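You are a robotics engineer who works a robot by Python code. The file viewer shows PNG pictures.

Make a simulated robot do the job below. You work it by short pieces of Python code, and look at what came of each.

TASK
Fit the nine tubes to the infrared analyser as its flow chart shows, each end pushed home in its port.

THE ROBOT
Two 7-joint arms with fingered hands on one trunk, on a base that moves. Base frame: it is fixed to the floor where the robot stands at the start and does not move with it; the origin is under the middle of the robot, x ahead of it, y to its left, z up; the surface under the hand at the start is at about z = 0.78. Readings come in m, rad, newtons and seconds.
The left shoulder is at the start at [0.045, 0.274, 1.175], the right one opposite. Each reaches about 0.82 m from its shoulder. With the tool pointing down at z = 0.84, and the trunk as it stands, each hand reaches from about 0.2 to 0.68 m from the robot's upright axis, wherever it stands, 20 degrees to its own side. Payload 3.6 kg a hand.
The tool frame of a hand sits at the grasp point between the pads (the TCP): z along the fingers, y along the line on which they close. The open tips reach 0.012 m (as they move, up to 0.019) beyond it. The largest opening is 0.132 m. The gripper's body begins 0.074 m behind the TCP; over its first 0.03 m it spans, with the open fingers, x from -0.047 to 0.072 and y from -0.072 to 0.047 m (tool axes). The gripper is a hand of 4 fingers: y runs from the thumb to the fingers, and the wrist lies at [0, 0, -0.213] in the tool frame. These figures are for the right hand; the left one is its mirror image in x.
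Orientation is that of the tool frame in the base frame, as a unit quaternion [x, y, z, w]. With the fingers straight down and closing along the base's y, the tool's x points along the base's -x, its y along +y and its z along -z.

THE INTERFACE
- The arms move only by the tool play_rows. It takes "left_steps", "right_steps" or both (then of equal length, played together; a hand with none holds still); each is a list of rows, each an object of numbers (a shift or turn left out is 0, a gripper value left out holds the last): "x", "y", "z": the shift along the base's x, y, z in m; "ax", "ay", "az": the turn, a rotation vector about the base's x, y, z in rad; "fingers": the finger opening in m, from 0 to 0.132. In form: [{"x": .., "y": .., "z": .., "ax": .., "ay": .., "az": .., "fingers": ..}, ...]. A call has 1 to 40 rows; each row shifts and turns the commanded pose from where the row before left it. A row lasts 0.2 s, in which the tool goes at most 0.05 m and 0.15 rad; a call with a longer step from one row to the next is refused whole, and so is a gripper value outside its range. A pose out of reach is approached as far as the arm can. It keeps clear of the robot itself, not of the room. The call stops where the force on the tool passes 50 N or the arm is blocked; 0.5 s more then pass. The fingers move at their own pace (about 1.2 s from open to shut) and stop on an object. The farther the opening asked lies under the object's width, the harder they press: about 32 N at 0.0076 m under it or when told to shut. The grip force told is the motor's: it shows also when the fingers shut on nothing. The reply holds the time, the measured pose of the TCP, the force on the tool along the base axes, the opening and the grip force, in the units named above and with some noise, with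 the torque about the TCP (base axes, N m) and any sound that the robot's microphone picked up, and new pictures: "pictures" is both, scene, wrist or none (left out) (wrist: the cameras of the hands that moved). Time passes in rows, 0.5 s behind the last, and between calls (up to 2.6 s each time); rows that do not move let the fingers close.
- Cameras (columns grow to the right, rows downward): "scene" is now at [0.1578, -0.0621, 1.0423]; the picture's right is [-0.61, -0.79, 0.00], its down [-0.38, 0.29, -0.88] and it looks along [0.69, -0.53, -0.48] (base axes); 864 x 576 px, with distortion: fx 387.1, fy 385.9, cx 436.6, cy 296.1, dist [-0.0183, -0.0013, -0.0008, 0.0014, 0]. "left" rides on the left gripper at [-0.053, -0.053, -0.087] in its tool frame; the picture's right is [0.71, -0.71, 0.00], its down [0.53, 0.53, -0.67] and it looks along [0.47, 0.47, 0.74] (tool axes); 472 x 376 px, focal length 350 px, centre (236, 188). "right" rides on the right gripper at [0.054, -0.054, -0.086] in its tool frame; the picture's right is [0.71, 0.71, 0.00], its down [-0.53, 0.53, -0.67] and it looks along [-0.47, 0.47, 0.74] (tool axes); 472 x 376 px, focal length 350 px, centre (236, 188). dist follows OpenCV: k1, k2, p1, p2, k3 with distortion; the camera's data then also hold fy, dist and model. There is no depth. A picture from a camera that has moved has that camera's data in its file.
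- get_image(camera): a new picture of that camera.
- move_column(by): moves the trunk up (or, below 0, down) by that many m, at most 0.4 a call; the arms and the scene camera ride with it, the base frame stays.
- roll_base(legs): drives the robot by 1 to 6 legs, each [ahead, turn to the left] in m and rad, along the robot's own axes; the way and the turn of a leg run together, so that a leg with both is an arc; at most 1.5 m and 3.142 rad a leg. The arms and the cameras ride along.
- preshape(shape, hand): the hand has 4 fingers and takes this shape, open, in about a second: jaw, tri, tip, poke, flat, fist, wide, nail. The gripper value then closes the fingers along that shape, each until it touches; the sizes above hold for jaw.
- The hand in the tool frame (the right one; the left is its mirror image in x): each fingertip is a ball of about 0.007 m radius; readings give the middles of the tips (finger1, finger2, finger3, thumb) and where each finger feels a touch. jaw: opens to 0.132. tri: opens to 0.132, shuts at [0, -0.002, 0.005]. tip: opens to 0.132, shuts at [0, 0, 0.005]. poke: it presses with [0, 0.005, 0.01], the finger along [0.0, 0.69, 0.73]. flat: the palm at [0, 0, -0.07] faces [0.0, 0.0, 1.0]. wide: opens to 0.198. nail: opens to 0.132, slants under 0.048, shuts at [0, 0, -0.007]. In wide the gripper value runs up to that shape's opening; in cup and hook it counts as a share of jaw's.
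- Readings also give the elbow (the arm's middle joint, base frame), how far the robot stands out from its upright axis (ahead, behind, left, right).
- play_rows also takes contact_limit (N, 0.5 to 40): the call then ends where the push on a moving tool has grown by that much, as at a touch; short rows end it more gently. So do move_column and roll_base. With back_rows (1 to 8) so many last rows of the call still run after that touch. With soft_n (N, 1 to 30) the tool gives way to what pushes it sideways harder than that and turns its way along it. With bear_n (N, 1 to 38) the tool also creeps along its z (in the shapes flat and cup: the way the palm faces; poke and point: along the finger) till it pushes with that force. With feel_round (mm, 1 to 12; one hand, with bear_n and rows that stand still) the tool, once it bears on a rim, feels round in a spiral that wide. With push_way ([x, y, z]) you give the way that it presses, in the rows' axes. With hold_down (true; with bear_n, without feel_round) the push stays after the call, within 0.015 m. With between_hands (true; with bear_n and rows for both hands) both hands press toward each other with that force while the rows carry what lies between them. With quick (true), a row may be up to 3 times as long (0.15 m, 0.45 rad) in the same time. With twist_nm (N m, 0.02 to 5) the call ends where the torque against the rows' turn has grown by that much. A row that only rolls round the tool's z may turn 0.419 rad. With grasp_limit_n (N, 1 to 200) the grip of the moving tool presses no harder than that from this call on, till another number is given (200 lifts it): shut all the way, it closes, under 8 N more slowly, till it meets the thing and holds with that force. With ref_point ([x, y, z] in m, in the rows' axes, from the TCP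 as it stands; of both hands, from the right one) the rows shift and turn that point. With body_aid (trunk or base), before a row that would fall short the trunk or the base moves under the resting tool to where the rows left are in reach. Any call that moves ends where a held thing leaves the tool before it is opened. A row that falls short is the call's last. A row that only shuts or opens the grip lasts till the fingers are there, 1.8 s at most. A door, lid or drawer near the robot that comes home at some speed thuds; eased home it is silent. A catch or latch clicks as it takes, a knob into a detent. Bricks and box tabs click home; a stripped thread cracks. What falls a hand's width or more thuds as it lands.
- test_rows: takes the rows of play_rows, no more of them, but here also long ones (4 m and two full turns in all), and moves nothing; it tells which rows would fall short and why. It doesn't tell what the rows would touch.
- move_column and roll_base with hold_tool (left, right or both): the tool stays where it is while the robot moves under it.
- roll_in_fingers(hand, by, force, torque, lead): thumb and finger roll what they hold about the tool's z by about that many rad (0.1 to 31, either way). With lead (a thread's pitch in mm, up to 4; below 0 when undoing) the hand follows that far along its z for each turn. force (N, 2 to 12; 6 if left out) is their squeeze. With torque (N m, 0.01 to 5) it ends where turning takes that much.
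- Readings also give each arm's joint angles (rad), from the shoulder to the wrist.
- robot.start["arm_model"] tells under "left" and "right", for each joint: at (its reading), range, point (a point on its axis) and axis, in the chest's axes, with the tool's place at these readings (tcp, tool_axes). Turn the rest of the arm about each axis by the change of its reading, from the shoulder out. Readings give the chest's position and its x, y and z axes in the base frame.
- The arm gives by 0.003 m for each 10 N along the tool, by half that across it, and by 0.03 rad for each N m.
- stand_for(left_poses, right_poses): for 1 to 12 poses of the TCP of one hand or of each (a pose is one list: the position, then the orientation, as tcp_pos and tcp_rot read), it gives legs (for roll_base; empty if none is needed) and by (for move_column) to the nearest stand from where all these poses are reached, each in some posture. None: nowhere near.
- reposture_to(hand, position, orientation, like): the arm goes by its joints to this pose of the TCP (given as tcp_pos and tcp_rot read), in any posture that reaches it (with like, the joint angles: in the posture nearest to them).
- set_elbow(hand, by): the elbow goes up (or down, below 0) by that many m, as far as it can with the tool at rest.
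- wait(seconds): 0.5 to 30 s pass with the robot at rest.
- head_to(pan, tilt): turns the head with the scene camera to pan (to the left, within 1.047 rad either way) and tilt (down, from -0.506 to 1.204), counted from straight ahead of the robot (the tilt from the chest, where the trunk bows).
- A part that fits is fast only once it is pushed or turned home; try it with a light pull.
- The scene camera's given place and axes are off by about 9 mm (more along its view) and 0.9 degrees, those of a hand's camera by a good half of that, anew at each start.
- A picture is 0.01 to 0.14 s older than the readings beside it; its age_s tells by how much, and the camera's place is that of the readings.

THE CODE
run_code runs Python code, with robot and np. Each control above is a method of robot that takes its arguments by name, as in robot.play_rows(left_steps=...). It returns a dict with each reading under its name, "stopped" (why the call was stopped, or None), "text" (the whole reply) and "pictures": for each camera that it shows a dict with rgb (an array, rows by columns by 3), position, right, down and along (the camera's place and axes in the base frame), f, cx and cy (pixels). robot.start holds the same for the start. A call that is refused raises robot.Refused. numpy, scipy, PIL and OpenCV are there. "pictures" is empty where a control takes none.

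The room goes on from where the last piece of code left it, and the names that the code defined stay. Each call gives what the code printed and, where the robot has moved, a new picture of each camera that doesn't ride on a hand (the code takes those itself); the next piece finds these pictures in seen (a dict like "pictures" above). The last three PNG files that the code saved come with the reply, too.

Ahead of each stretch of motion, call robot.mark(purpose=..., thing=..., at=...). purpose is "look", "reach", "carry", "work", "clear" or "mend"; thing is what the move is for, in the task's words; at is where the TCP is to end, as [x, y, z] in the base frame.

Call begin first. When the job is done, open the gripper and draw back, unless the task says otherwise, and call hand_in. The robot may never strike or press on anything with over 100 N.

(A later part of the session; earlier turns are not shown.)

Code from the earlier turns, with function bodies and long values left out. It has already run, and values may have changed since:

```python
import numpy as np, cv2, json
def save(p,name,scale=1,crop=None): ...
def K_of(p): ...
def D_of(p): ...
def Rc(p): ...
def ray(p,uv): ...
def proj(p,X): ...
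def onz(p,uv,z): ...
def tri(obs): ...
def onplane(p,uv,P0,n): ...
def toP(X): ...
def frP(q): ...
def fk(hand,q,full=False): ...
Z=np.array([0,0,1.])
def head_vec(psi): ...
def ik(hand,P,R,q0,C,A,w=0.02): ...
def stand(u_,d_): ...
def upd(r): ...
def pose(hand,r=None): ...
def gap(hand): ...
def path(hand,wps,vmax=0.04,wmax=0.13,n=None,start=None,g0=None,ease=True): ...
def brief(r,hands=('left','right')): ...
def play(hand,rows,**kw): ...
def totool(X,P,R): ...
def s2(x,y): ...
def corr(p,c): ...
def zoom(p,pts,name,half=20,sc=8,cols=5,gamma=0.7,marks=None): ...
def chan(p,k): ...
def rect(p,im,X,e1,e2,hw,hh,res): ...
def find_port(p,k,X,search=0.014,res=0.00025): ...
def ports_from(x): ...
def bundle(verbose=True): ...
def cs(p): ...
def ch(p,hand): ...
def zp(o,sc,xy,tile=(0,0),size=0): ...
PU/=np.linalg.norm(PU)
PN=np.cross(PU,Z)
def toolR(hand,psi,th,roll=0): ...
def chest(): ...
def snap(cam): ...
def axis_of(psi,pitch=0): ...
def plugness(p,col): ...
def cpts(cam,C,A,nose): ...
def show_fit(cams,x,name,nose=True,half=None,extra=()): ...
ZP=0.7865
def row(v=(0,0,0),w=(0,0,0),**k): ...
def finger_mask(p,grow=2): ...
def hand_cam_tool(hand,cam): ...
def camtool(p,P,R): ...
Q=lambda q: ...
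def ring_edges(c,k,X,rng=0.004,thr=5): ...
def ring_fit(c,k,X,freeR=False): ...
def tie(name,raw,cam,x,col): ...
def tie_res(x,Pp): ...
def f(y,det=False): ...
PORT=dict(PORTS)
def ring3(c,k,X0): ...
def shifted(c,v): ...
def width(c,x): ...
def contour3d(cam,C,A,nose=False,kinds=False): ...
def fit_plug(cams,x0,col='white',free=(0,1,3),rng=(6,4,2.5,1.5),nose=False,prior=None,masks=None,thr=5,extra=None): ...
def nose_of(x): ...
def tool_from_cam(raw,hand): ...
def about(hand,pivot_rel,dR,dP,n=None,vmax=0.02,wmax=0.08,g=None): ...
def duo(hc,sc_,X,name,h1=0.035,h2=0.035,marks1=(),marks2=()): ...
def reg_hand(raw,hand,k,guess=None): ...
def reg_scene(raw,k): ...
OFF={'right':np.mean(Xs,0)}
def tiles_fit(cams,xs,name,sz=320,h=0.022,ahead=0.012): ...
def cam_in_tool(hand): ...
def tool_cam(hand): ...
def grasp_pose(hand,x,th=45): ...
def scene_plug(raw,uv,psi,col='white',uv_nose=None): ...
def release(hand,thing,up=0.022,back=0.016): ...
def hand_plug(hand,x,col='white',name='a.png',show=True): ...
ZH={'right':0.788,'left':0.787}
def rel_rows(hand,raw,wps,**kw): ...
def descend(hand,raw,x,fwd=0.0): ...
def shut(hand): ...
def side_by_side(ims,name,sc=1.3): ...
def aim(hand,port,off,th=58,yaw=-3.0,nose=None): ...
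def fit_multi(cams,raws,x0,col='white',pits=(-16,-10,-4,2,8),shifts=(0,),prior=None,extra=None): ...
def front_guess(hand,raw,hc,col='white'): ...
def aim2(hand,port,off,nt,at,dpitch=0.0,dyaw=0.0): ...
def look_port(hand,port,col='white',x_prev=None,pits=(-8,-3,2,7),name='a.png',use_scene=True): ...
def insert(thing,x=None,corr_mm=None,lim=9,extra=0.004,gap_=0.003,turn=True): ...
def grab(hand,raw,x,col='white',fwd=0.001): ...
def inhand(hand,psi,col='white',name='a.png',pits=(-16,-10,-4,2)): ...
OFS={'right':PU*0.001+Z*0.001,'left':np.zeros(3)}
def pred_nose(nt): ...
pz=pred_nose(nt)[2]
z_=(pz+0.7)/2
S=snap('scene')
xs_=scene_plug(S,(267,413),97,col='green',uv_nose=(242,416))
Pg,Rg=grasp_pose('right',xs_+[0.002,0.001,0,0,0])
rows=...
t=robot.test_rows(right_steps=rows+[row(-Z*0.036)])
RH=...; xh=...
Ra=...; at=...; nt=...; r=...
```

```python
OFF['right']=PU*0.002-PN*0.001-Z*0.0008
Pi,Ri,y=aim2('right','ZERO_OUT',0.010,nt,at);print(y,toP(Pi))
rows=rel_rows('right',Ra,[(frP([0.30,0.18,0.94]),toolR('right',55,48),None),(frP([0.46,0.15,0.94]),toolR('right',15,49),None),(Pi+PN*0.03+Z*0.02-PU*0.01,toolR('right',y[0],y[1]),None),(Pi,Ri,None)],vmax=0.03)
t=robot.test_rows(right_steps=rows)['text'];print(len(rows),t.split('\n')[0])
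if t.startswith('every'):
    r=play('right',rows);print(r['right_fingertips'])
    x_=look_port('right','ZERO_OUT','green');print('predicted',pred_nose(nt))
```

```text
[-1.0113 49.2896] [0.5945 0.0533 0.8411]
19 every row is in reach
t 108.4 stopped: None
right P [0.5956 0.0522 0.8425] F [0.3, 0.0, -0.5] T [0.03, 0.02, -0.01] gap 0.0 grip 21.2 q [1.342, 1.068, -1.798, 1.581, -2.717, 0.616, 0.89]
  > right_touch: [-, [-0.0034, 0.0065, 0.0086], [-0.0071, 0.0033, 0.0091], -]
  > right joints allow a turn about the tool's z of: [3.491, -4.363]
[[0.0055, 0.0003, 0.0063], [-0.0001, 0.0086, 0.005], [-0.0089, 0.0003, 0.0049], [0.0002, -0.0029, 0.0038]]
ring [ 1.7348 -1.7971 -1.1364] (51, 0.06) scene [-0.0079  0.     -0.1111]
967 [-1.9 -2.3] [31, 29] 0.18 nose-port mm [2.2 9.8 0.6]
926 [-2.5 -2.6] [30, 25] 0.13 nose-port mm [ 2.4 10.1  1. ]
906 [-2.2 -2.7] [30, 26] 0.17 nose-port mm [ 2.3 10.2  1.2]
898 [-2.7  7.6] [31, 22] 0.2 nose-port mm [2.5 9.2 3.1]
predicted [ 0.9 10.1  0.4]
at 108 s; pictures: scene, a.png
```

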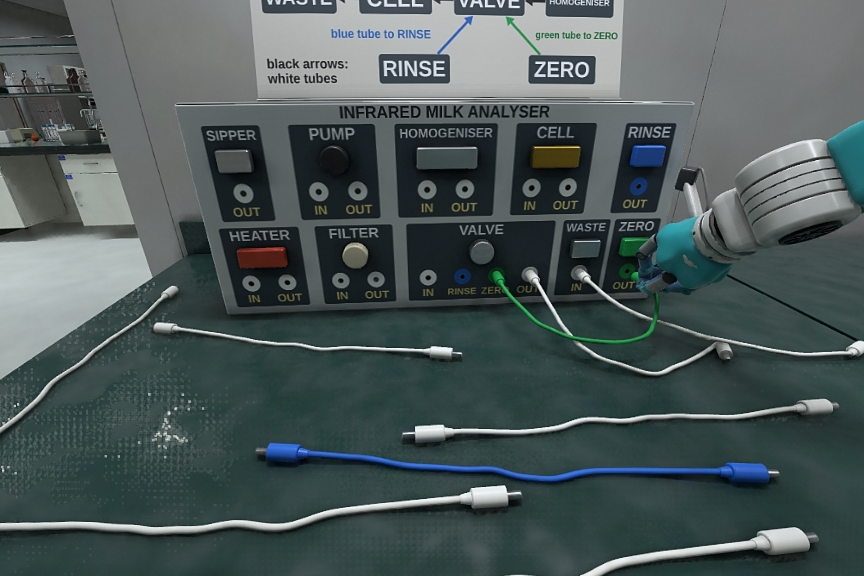

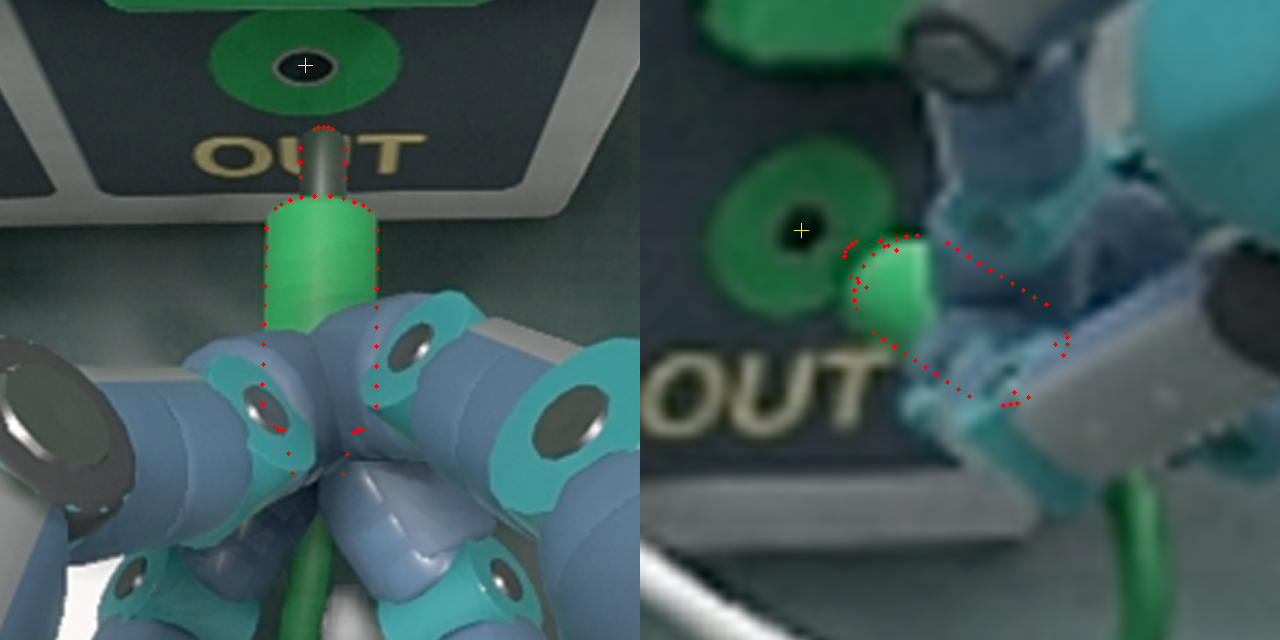

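```python
r=insert("green tube into ZERO OUT",corr_mm=[2.2,9.6,0.0])
```

```text
t 111.2 stopped: stopped in row 10 (right hand): the force on the tool changed by as much as was asked; the commanded pose now lies on the row's line, as far along as the tool got
right P [0.5957 0.034  0.8411] F [-3.2, 0.5, 2.4] T [-0.05, -0.01, -0.02] gap 0.0 grip 30.1 q [1.307, 1.03, -1.763, 1.489, -2.775, 0.559, 0.883]
  > right_touch: [-, [-0.0039, 0.0069, 0.01], [-0.0069, 0.0027, 0.0102], -]
  > right joints allow a turn about the tool's z of: [3.665, -4.189]
  > heard: snap
  > stopped in row 10 (right hand): the force on the tool changed by as much as was asked; the commanded pose now lies on the row's line, as far along as the tool got
[[0.0055, 0.0003, 0.0063], [-0.0001, 0.0086, 0.005], [-0.0089, 0.0003, 0.0049], [0.0002, -0.0029, 0.0038]]
nose moved to (if fixed in hand) mm [  1.2 -11.1  -0.5]
at 111 s; pictures: scene, a.png
```

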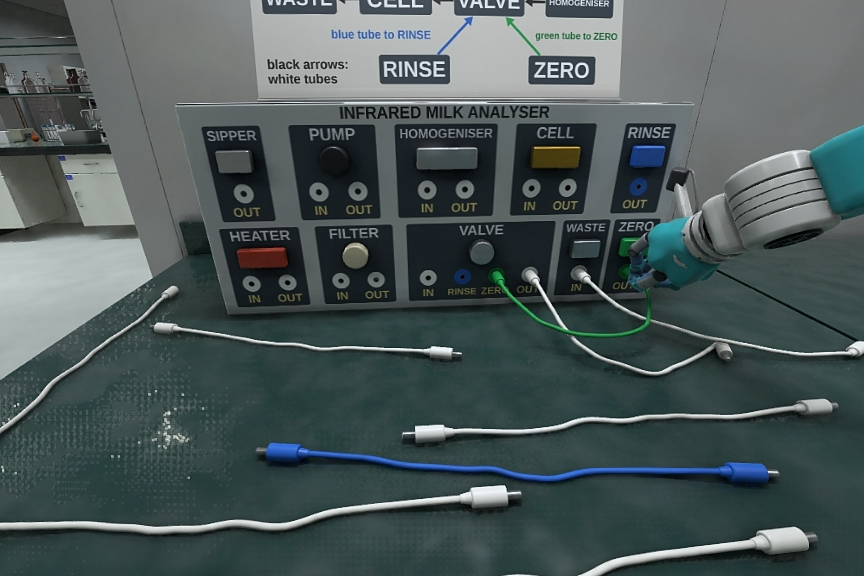

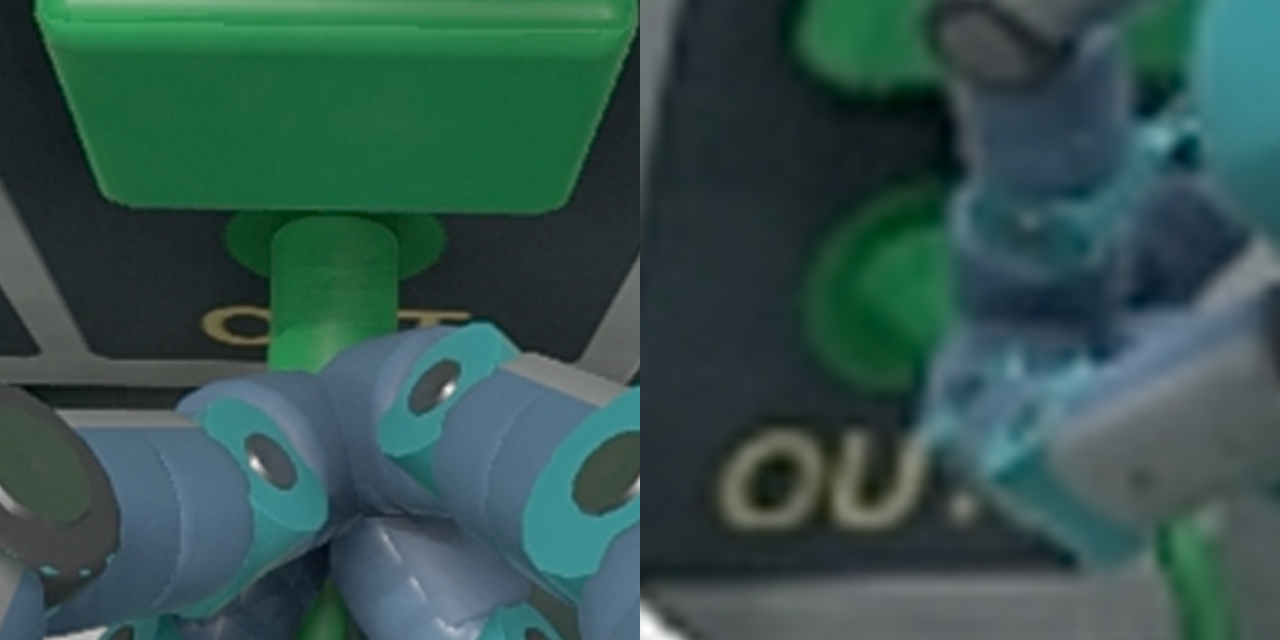

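```python
def release(hand,thing,up=0.022,back=0.018,side=0.0):
    P,R=pose(hand);T=P+PN*back+Z*up+PU*side
    robot.mark(purpose="clear",thing=thing,at=T.tolist())
    dv=T-P-PN*0.004
    return play(hand,[row(PN*0.001,fingers=0.022),row(PN*0.003),row(dv*0.25),row(dv*0.4),row(dv*0.35)])
r=release('right',"green tube in ZERO OUT")
S=snap('scene');c=cs(S)
def topview(c,name,u0_=-0.25,u1=0.9,d0=-0.1,d1=0.42,res=0.0008,z=0.785):
    im=rect(c,(255*(c['rgb']/255.)**0.75).astype(np.uint8),frP([(u0_+u1)/2,(d0+d1)/2,z]),PU,PN,(u1-u0_)/2,(d1-d0)/2,res).copy()
    for uu in np.arange(np.ceil(u0_*20)/20,u1,0.05):
        x=int((uu-u0_)/res);cv2.line(im,(x,0),(x,8),(255,255,0));cv2.putText(im,f'{uu:.2f}',(x-16,22),0,0.4,(255,255,0))
    for dd in np.arange(np.ceil(d0*20)/20,d1,0.05):
        y=int((dd-d0)/res);cv2.line(im,(0,y),(8,y),(255,255,0));cv2.putText(im,f'{dd:.2f}',(10,y+4),0,0.4,(255,255,0))
    save(im,name)
topview(c,'a.png',0.35,0.92,0.0,0.34,0.0005)
```

```text
t 113.2 stopped: None
right P [0.5941 0.0499 0.8617] F [0.0, 0.3, -0.4] T [0.01, -0.01, 0.0] gap 0.0227 grip 0.1 q [1.333, 1.103, -1.754, 1.614, -2.758, 0.614, 0.867]
  > right joints allow a turn about the tool's z of: [3.665, -4.189]
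at 113 s; pictures: scene, a.png
```

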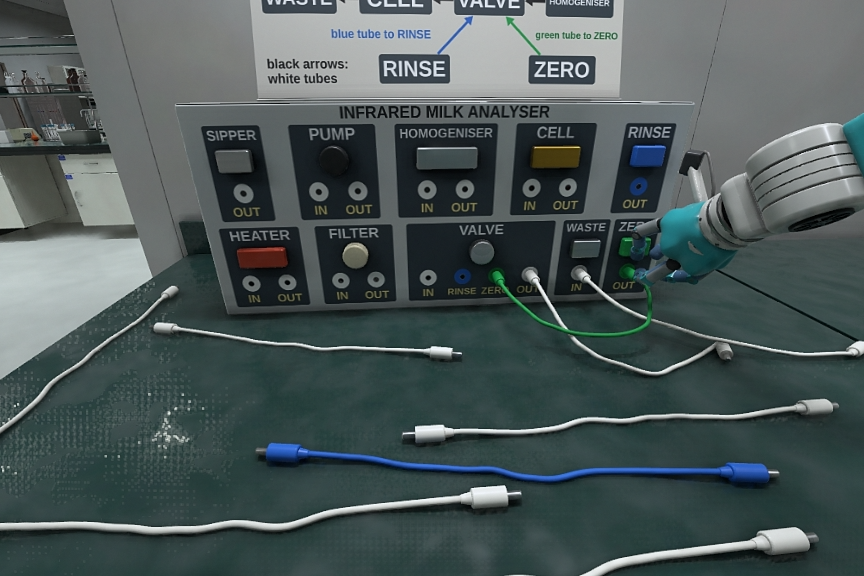

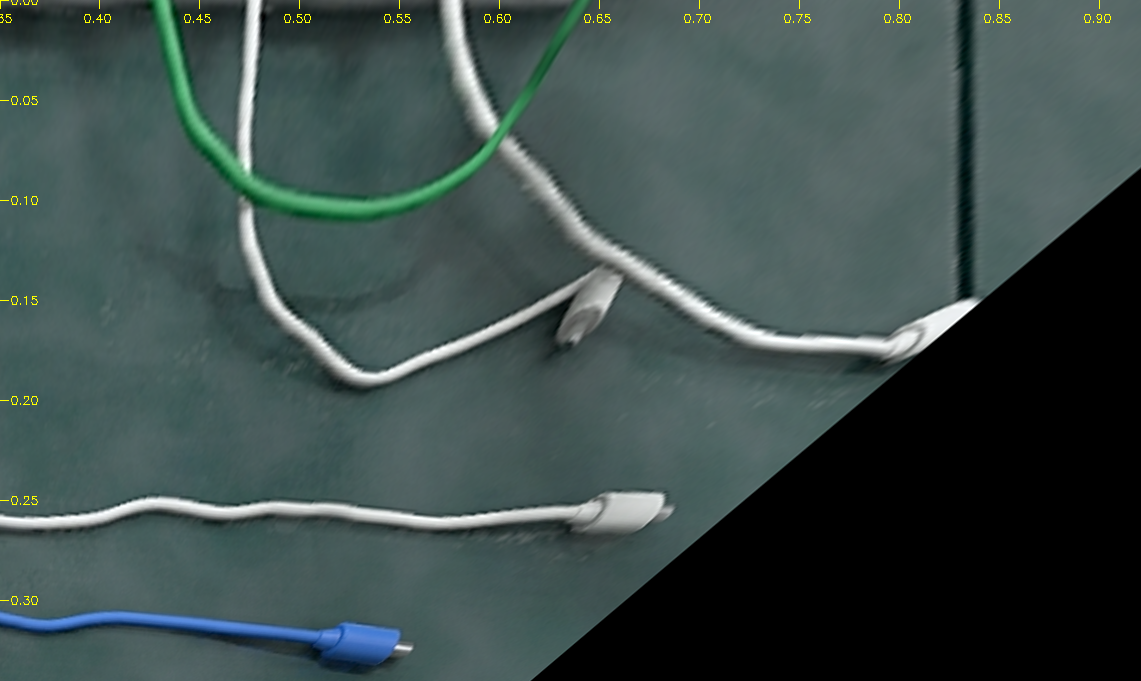

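```python
xs_=np.array([0.813,0.163,ZP,-58,0])
Pg,Rg=grasp_pose('right',xs_+[0.002,0.001,0,0,0])
rows=path('right',[(frP([0.68,0.11,0.875]),toolR('right',-20,47),None),(Pg+Z*0.045,Rg,None)])
t=robot.test_rows(right_steps=rows+[row(-Z*0.046)]);print(len(rows),t['text'].split('\n')[0])
if t['text'].startswith('every'):
    robot.mark(purpose="reach",thing="white tube for CELL to WASTE",at=Pg.tolist())
    r=play('right',rows)
    xh,RH=hand_plug('right',xs_+[0.002,0.001,0,0,0])
```

```text
10 every row is in reach
t 115.8 stopped: None
right P [0.7997 0.1698 0.8433] F [-0.1, -0.5, 0.4] T [-0.03, -0.01, 0.05] gap 0.0227 grip 0.1 q [1.281, 1.306, -1.772, 1.688, -2.421, 1.175, 1.302]
  > right joints allow a turn about the tool's z of: [1.92, -4.538]
hand plug [  0.8141   0.1678   0.788  -66.6956   0.    ] {'n': [20], 'med': 0.11, 'score': 369}
at 116 s; pictures: scene, a.png
```

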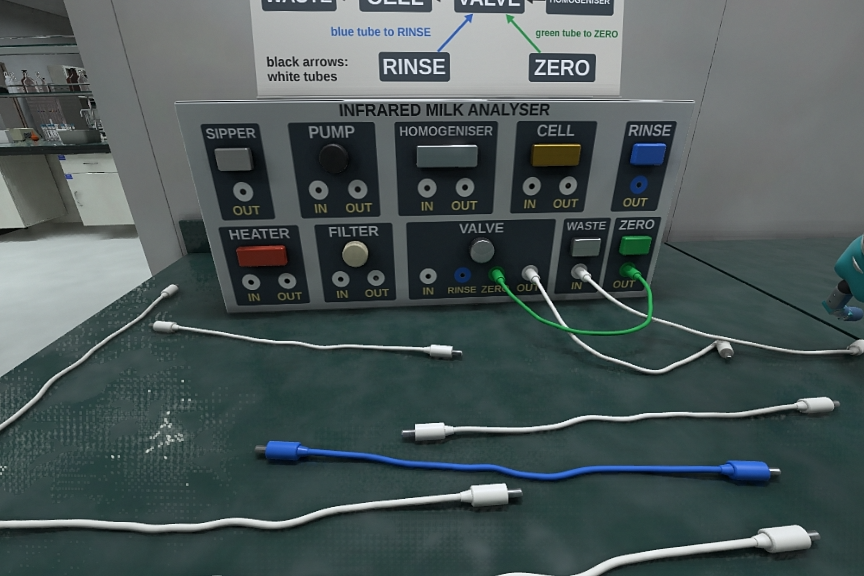

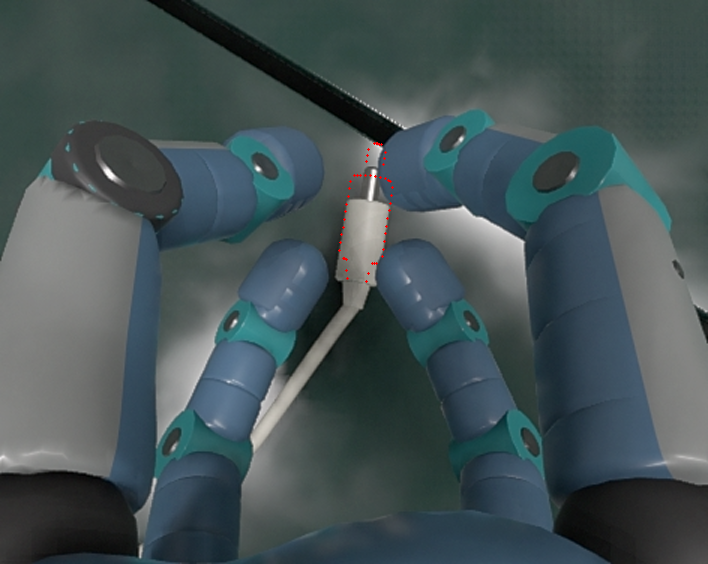

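```python
def hand_plug(hand,x,col='white',name='a.png',show=True,click=None,raw=None):
    raw=raw or snap(hand);c=ch(raw,hand);best=None;m=[finger_mask(raw,2)] if col!='blue' else None
    x=np.array(x,float);x[2]=ZH[hand]
    if click is not None:
        X=onz(c,click[0],ZH[hand]);v=onz(c,click[1],ZH[hand])-X;x[:3]=toP(X);x[3]=np.degrees(np.arctan2(v@-PU,v@-PN))
    A=head_vec(x[3]);l=np.cross(Z,A)
    for da,dl in((0,0),(.005,0),(-.005,0),(0,.005),(0,-.005))+(() if click else((.01,0),(-.01,0))):
        x0=x.copy();x0[:3]=toP(frP(x[:3])+A*da+l*dl)
        xx,i=fit_plug([c],x0,col=col,nose=True,masks=m,rng=(8,5,3,1.5))
        if best is None or i['score']>best[1]['score']: best=(xx,i)
    xx,i=best;print('hand plug',xx,i)
    if show:
        im=cv2.resize((255*(raw['rgb']/255.)**0.8).astype(np.uint8),None,fx=1.5,fy=1.5,interpolation=cv2.INTER_CUBIC)
        for q in proj(c,contour3d(c,frP(xx[:3]),axis_of(xx[3],xx[4]),True)[0]): cv2.circle(im,tuple(np.round((q+.5)*1.5-.5).astype(int).tolist()),1,(255,0,0),-1)
        save(im,name)
    return xx,raw
xh,RH=hand_plug('right',xs_,click=((241,160.5),(248,113)),raw=RH,show=False)
r=grab('right',RH,xh,'white',fwd=0.002)
if r:
    robot.mark(purpose="carry",thing="white tube to CELL OUT",at=(PORT['CELL_OUT']+PN*0.035+Z*0.01).tolist())
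    P,R=pose('right')
    rows=path('right',[(P+Z*0.02-PU*0.006,R,None),(frP([0.72,0.17,0.89]),toolR('right',-60,47),None),(frP([0.60,0.18,0.945]),toolR('right',-50,48),None)],vmax=0.03)
    print(robot.test_rows(right_steps=rows)['text'].split('\n')[0])
    r=play('right',rows);print(r['right_fingertips'])
    OFS['right']=PU*0.001+PN*0.001+Z*0.0005
    Ra,nt,at=inhand('right',-50,'white',pits=(-14,-8,-2))
```

```text
hand plug [  0.8071   0.1708   0.788  -66.2616   0.    ] {'n': [42], 'med': 0.19, 'score': 865}
t 118.6 stopped: stopped in row 10 (right hand): the force on the tool changed by as much as was asked; the commanded pose now lies on the row's line, as far along as the tool got
right P [0.7926 0.1762 0.799 ] F [-0.3, 0.5, 1.9] T [0.03, -0.04, 0.0] gap 0.0223 grip 0.1 q [1.204, 1.171, -1.754, 1.559, -2.393, 1.241, 1.424]
  > right_touch: [-, [-0.0042, 0.0223, 0.009], [-0.0218, 0.0041, 0.0082], -]
  > right joints allow a turn about the tool's z of: [2.094, -4.712]
  > stopped in row 10 (right hand): the force on the tool changed by as much as was asked; the commanded pose now lies on the row's line, as far along as the tool got
at touch [232.9 122.8] -66.3 {'n': [40], 'med': 0.31, 'score': 663} 0.9129
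t 121.1 stopped: None
right P [0.7926 0.1757 0.7993] F [-1.7, 1.1, 4.6] T [0.01, 0.04, -0.01] gap 0.0017 grip 13.6 q [1.203, 1.166, -1.752, 1.555, -2.395, 1.244, 1.426]
  > right_touch: [-, [-0.0047, 0.0084, 0.0102], [-0.0082, 0.0031, 0.0086], -]
  > right joints allow a turn about the tool's z of: [2.094, -4.712]
[[0.0066, -0.0001, 0.0065], [0.0005, 0.0097, 0.0037], [-0.0111, 0.0002, 0.0034], [0.0004, -0.0046, 0.005]]
every row is in reach
t 123.8 stopped: None
right P [0.5998 0.18   0.9436] F [-0.3, -0.6, -0.2] T [0.01, -0.05, 0.02] gap 0.0018 grip 20.7 q [1.506, 1.08, -1.637, 2.033, -2.286, 1.682, 1.426]
  > right_touch: [-, [-0.0034, 0.0085, 0.0098], [-0.0082, 0.0033, 0.0091], -]
  > right joints allow a turn about the tool's z of: [1.92, -4.712]
[[0.0064, 0.0002, 0.0061], [-0.0005, 0.0109, 0.0047], [-0.0099, -0.0004, 0.004], [-0.0006, -0.0018, 0.0027]]
550 [  0.6148   0.1708   0.9304 -54.6189  -4.311 ] [30, 1] 0.13 0
367 [  0.616    0.1705   0.9279 -48.0687  -4.1218] [23, 0] 0.27 0
325 [  0.6171   0.1693   0.9254 -48.82   -14.2269] [21, 1] 0.29 0
nose [ 0.0161 -0.01    0.0396] axis [ 0.4869 -0.3789  0.787 ] pinch height -0.0094 rel pitch -7.1
at 125 s; pictures: scene, b.png, a.png
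```

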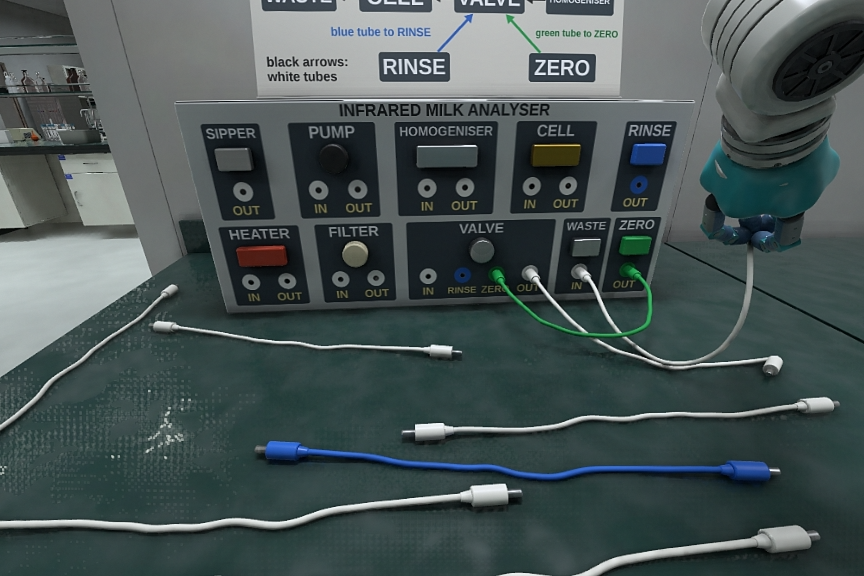

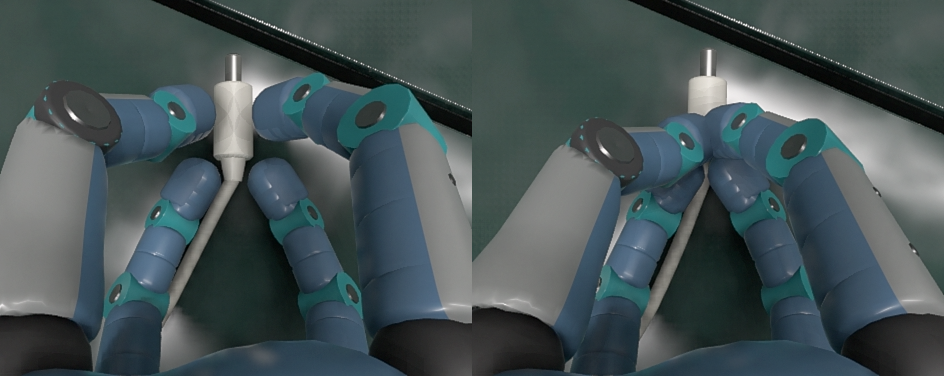

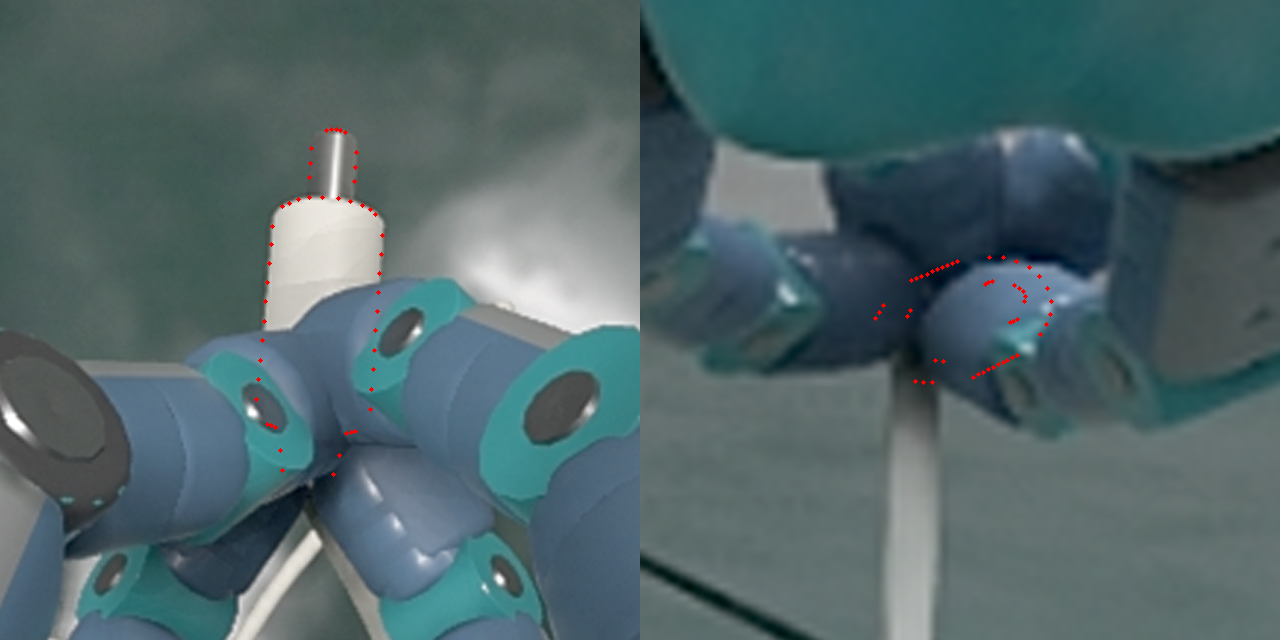

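```python
Pi,Ri,y=aim2('right','CELL_OUT',0.010,nt,at);print(y,toP(Pi))
rows=rel_rows('right',Ra,[(frP([0.51,0.105,0.962]),toolR('right',-10,51),None),(Pi,Ri,None)],vmax=0.025)
t=robot.test_rows(right_steps=rows)['text'];print(len(rows),t.split('\n')[0])
if t.startswith('every'):
    r=play('right',rows);print(r['right_fingertips'])
    x_=look_port('right','CELL_OUT','white');print('predicted',pred_nose(nt))
```

```text
[ 4.3798 52.1242] [0.4848 0.0526 0.9645]
10 every row is in reach
t 130.2 stopped: None
right P [0.4825 0.0515 0.9646] F [0.2, -0.4, 0.1] T [-0.02, -0.02, -0.01] gap 0.0018 grip 21.0 q [1.567, 1.035, -1.686, 1.778, -2.487, 0.836, 0.73]
  > right_touch: [-, [-0.0038, 0.0093, 0.0101], [-0.0067, 0.0027, 0.008], -]
  > right joints allow a turn about the tool's z of: [3.316, -4.538]
[[0.0064, 0.0002, 0.0061], [-0.0005, 0.0097, 0.0038], [-0.0099, -0.0004, 0.004], [-0.0006, -0.0018, 0.0027]]
ring [ 2.3901 -1.5139 -1.0191] (60, 0.06) scene [0.0669 0.     0.0062]
945 [0.2 3.4] [33, 22] 0.22 nose-port mm [-2.1  9.2  1.5]
878 [ 0.7 -5.9] [29, 26] 0.3 nose-port mm [-2.2 10.3  0.1]
751 [-6.4  2.6] [27, 20] 0.28 nose-port mm [0.6 9.8 2.2]
668 [-6.1  1. ] [29, 21] 0.38 nose-port mm [ 0.6 12.7  6.9]
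predicted [-2.4  8.8 -1.5]
at 131 s; pictures: scene, a.png
```

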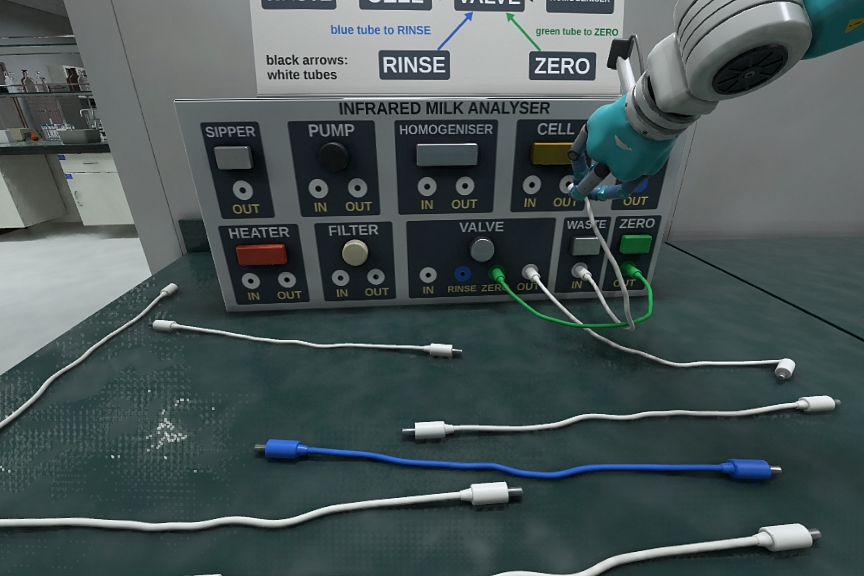

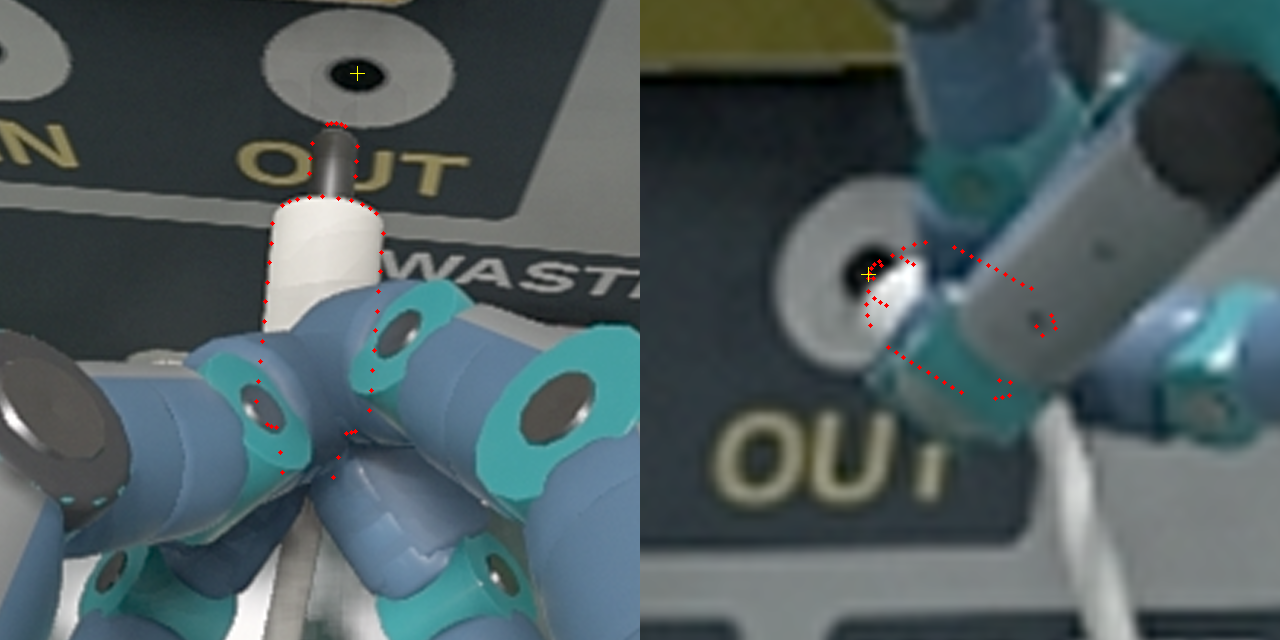

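```python
r=insert("white tube into CELL OUT",np.r_[LP['x'][:4],0.0],corr_mm=[-2.2,8.8,-1.3])
```

```text
t 133.9 stopped: stopped in row 10 (right hand): the force on the tool changed by as much as was asked; the commanded pose now lies on the row's line, as far along as the tool got
right P [0.4864 0.0312 0.9671] F [-1.6, 2.6, 0.8] T [0.0, -0.03, -0.01] gap 0.0018 grip 29.9 q [1.571, 1.005, -1.682, 1.682, -2.429, 0.784, 0.663]
  > right_touch: [-, [-0.0037, 0.0098, 0.0113], [-0.0081, 0.003, 0.0102], -]
  > right joints allow a turn about the tool's z of: [3.316, -4.538]
  > heard: snap
  > stopped in row 10 (right hand): the force on the tool changed by as much as was asked; the commanded pose now lies on the row's line, as far along as the tool got
[[0.0064, 0.0002, 0.0061], [-0.0005, 0.0097, 0.0038], [-0.0097, -0.0002, 0.0037], [0.0007, -0.001, 0.003]]
nose moved to (if fixed in hand) mm [ -1.  -11.3   1.7]
at 134 s; pictures: scene, a.png
```

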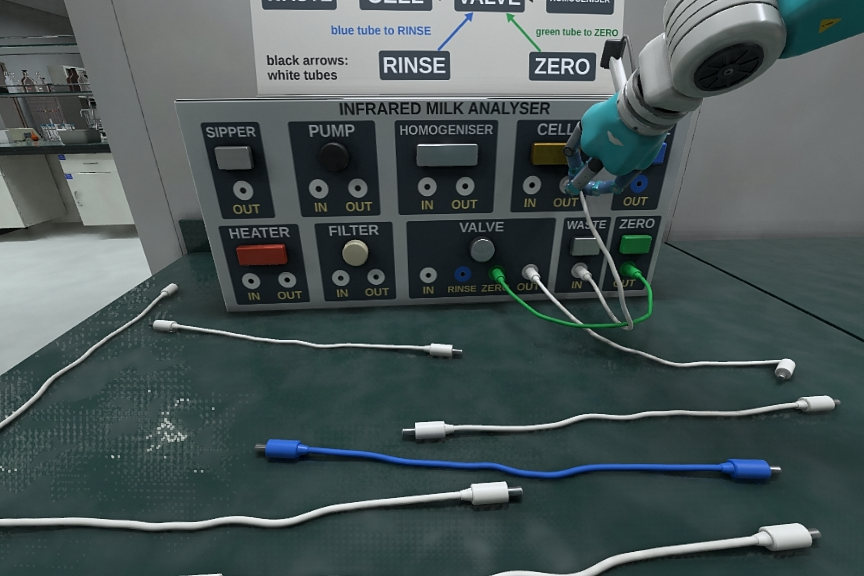

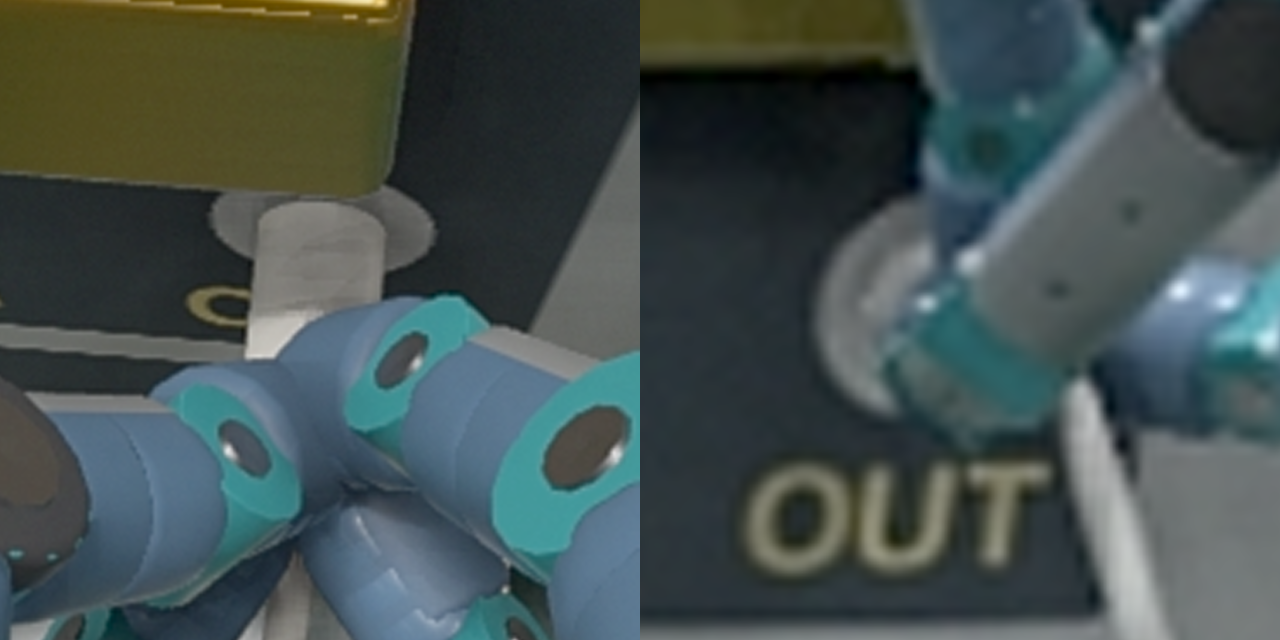

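```python
r=release('right',"white tube in CELL OUT",up=0.012,back=0.028)
S=snap('scene');c=cs(S)
topview(c,'a.png',0.45,0.85,0.05,0.30,0.0005,z=0.7865)
best=[]
for psi in range(100,260,15):
    x,i=fit_plug([c],np.r_[toP(onz(c,(785,368),ZP)),psi,0],nose=True,rng=(4,3,2),prior=np.array([.01,.01,.01,5,3]));best.append((i['score'],x))
best.sort(key=lambda t:-t[0]);print(best[:4]);show_fit([c],best[0][1],'b.png')
```

```text
t 135.9 stopped: None
right P [0.4866 0.0594 0.9792] F [0.6, -0.3, -1.0] T [0.02, -0.05, -0.02] gap 0.0226 grip 0.0 q [1.58, 1.07, -1.662, 1.82, -2.461, 0.867, 0.707]
  > right joints allow a turn about the tool's z of: [3.316, -4.538]
[(806, array([  0.6783,   0.2007,   0.7865, 127.465 ,   0.    ])), (562, array([  0.6803,   0.1993,   0.7865, 119.4672,   0.    ])), (515, array([  0.6801,   0.2001,   0.7865, 138.8957,   0.    ])), (274, array([  0.6786,   0.2001,   0.7865, 148.1003,   0.    ]))]
at 136 s; pictures: scene, a.png, b.png
```

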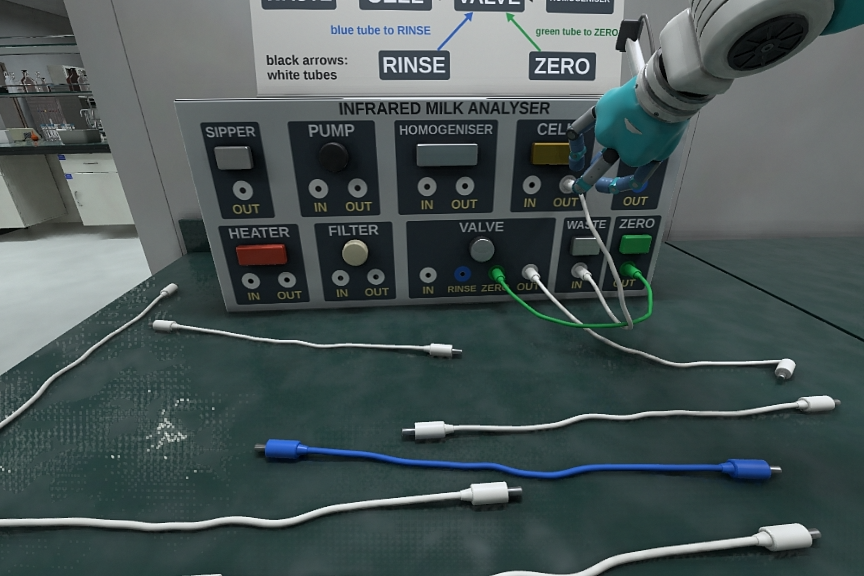

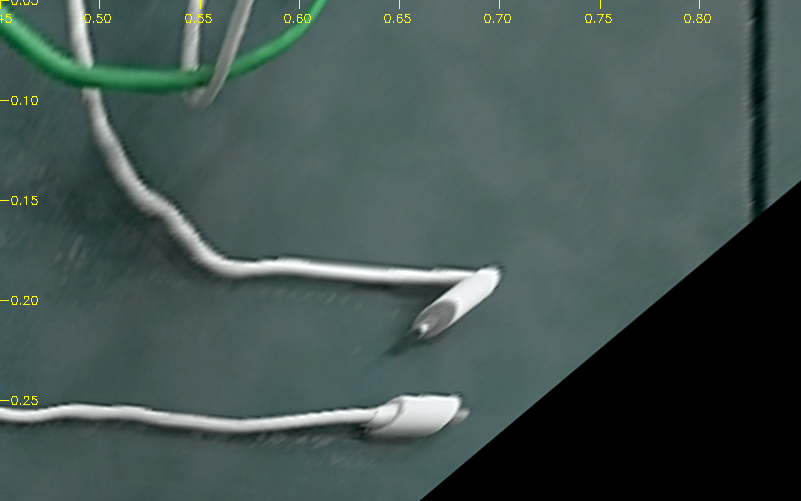

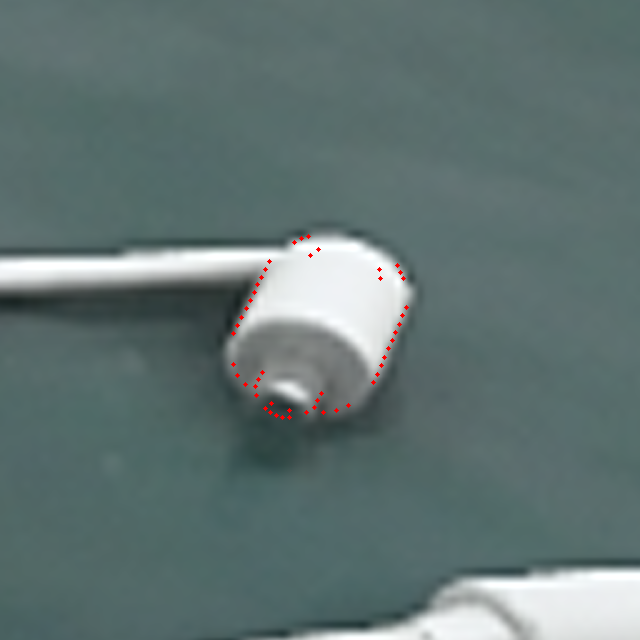

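```python
Rv=toolR('right',-75,12);zt=0.7958;o_=np.array([0.001,0.002,0])
robot.mark(purpose="reach",thing="folded plug of the white tube from VALVE OUT",at=frP([0.638,0.207,zt]).tolist())
rows=path('right',[(frP([0.56,0.15,0.93]),toolR('right',-30,35),None),(frP(o_+[0.636,0.206,0.825]),Rv,None)])
rows[3]['fingers']=0.006
sw=lambda st:path('right',[(frP(o_+p),Rv,None) for p in([0.637,0.206,zt],[0.665,0.214,zt],[0.695,0.221,zt],[0.718,0.220,zt],[0.730,0.208,zt])],vmax=0.008,start=st)
t=robot.test_rows(right_steps=rows+sw((frP(o_+[0.636,0.206,0.825]),Rv)))['text'];print(len(rows),t.split('\n')[0])
if t.startswith('every'):
    r=play('right',rows)
    RH=snap('right');side_by_side([RH],'a.png',1.5);print(toP(tool_from_cam(RH,'right')[0]))
```

```text
14 every row is in reach
t 139.1 stopped: None
right P [0.637  0.208  0.8242] F [-1.2, 0.3, -0.5] T [0.02, 0.01, -0.04] gap 0.0055 grip 0.0 q [1.309, 1.168, -1.618, 1.689, -1.772, 1.216, 1.382]
  > right joints allow a turn about the tool's z of: [1.571, -4.363]
[0.6374 0.2083 0.8242]
at 139 s; pictures: scene, a.png
```

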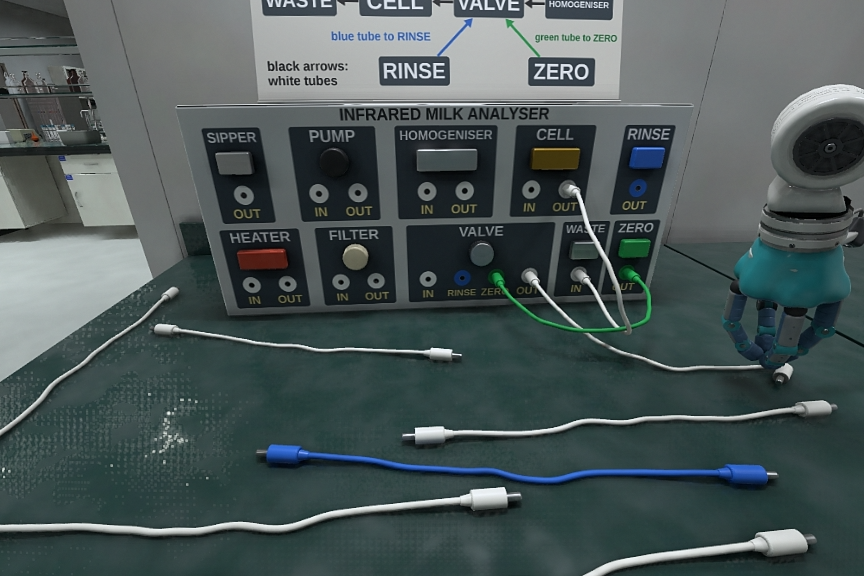

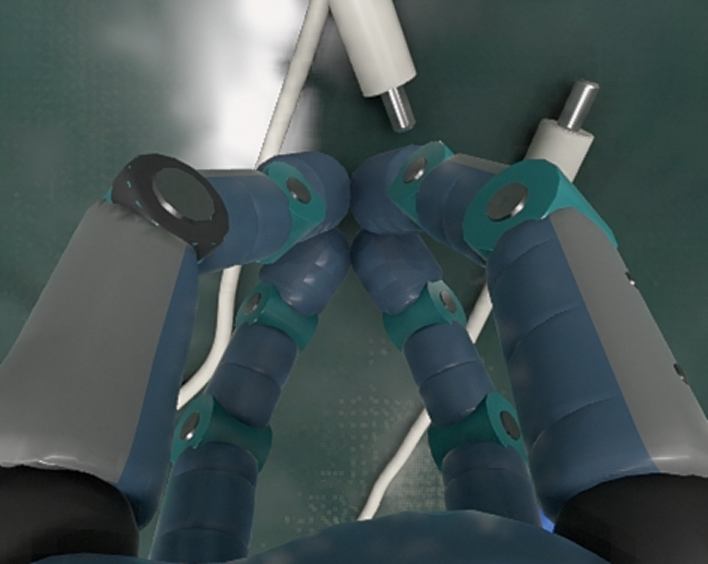

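```python
hc=ch(RH,'right');ntip=toP(onz(hc,(269,85),0.788));print(ntip)
o_=np.r_[ntip[:2]-[0.659,0.2155],0];print(o_)
if np.abs(o_).max()<0.008:
    robot.mark(purpose="work",thing="folded plug of the white tube from VALVE OUT",at=frP([0.730,0.208,zt]).tolist())
    rows=path('right',[(frP(o_+p),toolR('right',ps,12),None) for p,ps in(([0.637,0.206,zt+0.003],-75),([0.648,0.208,zt],-75),([0.668,0.214,zt],-75),([0.695,0.220,zt],-70),([0.718,0.218,zt],-62),([0.731,0.206,zt],-58))],vmax=0.008,start=tool_from_cam(RH,'right'))
    r=play('right',rows,contact_limit=3)
    RH=snap('right');side_by_side([RH],'a.png',1.5)
```

```text
[0.6553 0.2186 0.788 ]
[-0.0037  0.0031  0.    ]
t 144.9 stopped: None
right P [0.7262 0.2086 0.7967] F [0.4, 0.2, -0.1] T [0.01, -0.01, -0.01] gap 0.0054 grip 0.1 q [1.197, 1.29, -1.625, 1.58, -1.772, 1.028, 0.867]
  > right joints allow a turn about the tool's z of: [2.094, -3.84]
at 145 s; pictures: scene, a.png
```

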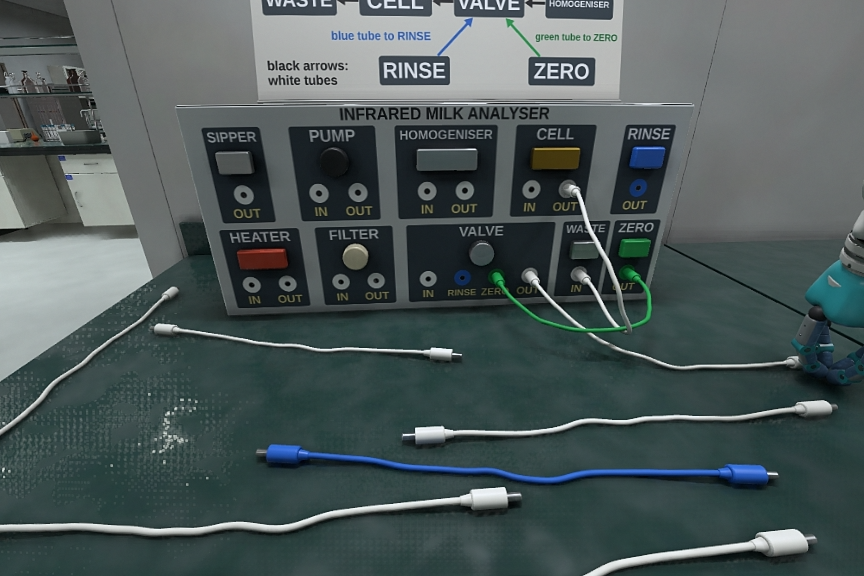

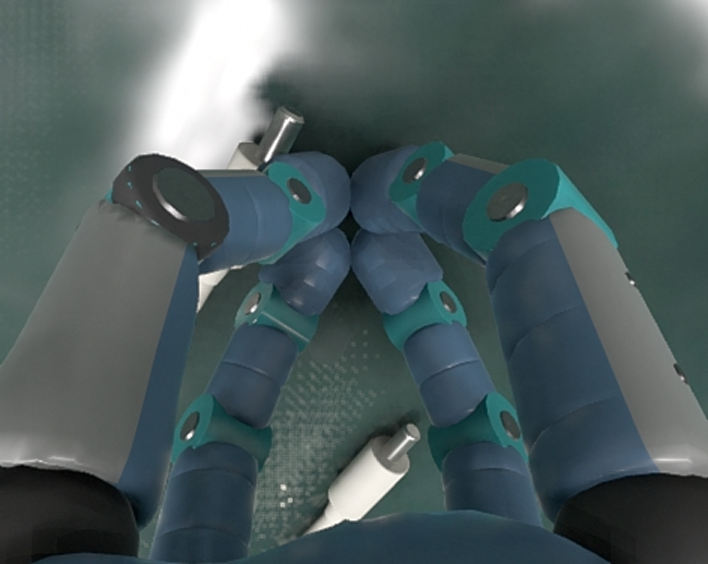

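```python
hc=ch(RH,'right');tip=onz(hc,(193.5,78),0.788);bk=onz(hc,(134,200),0.788);A=(tip-bk)/np.linalg.norm(tip-bk)
xs_=np.r_[toP(tip-A*0.025),np.degrees(np.arctan2(A@-PU,A@-PN)),0];print(xs_)
Pg,Rg=grasp_pose('right',xs_);P,R=pose('right')
rows=path('right',[(P+Z*0.022+PN*0.003,R,None),(Pg+Z*0.036,Rg,None)]);rows[2]['fingers']=0.022
t=robot.test_rows(right_steps=rows+[row(-Z*0.036)]);print(len(rows),t['text'].split('\n')[0])
if t['text'].startswith('every'):
    robot.mark(purpose="reach",thing="white tube for VALVE to CELL",at=Pg.tolist())
    r=play('right',rows)
    xh,RH=hand_plug('right',xs_)
```

```text
[  0.7138   0.1882   0.788  -86.9843   0.    ]
9 every row is in reach
t 147.2 stopped: None
right P [0.6968 0.1888 0.8351] F [0.6, -0.5, 0.2] T [-0.03, -0.01, 0.0] gap 0.0217 grip 0.0 q [1.34, 0.951, -1.733, 1.52, -2.087, 1.62, 1.707]
  > right joints allow a turn about the tool's z of: [1.396, -4.712]
hand plug [  0.7115   0.1975   0.788  -93.3971   0.    ] {'n': [20], 'med': 0.15, 'score': 395}
at 148 s; pictures: scene, a.png
```

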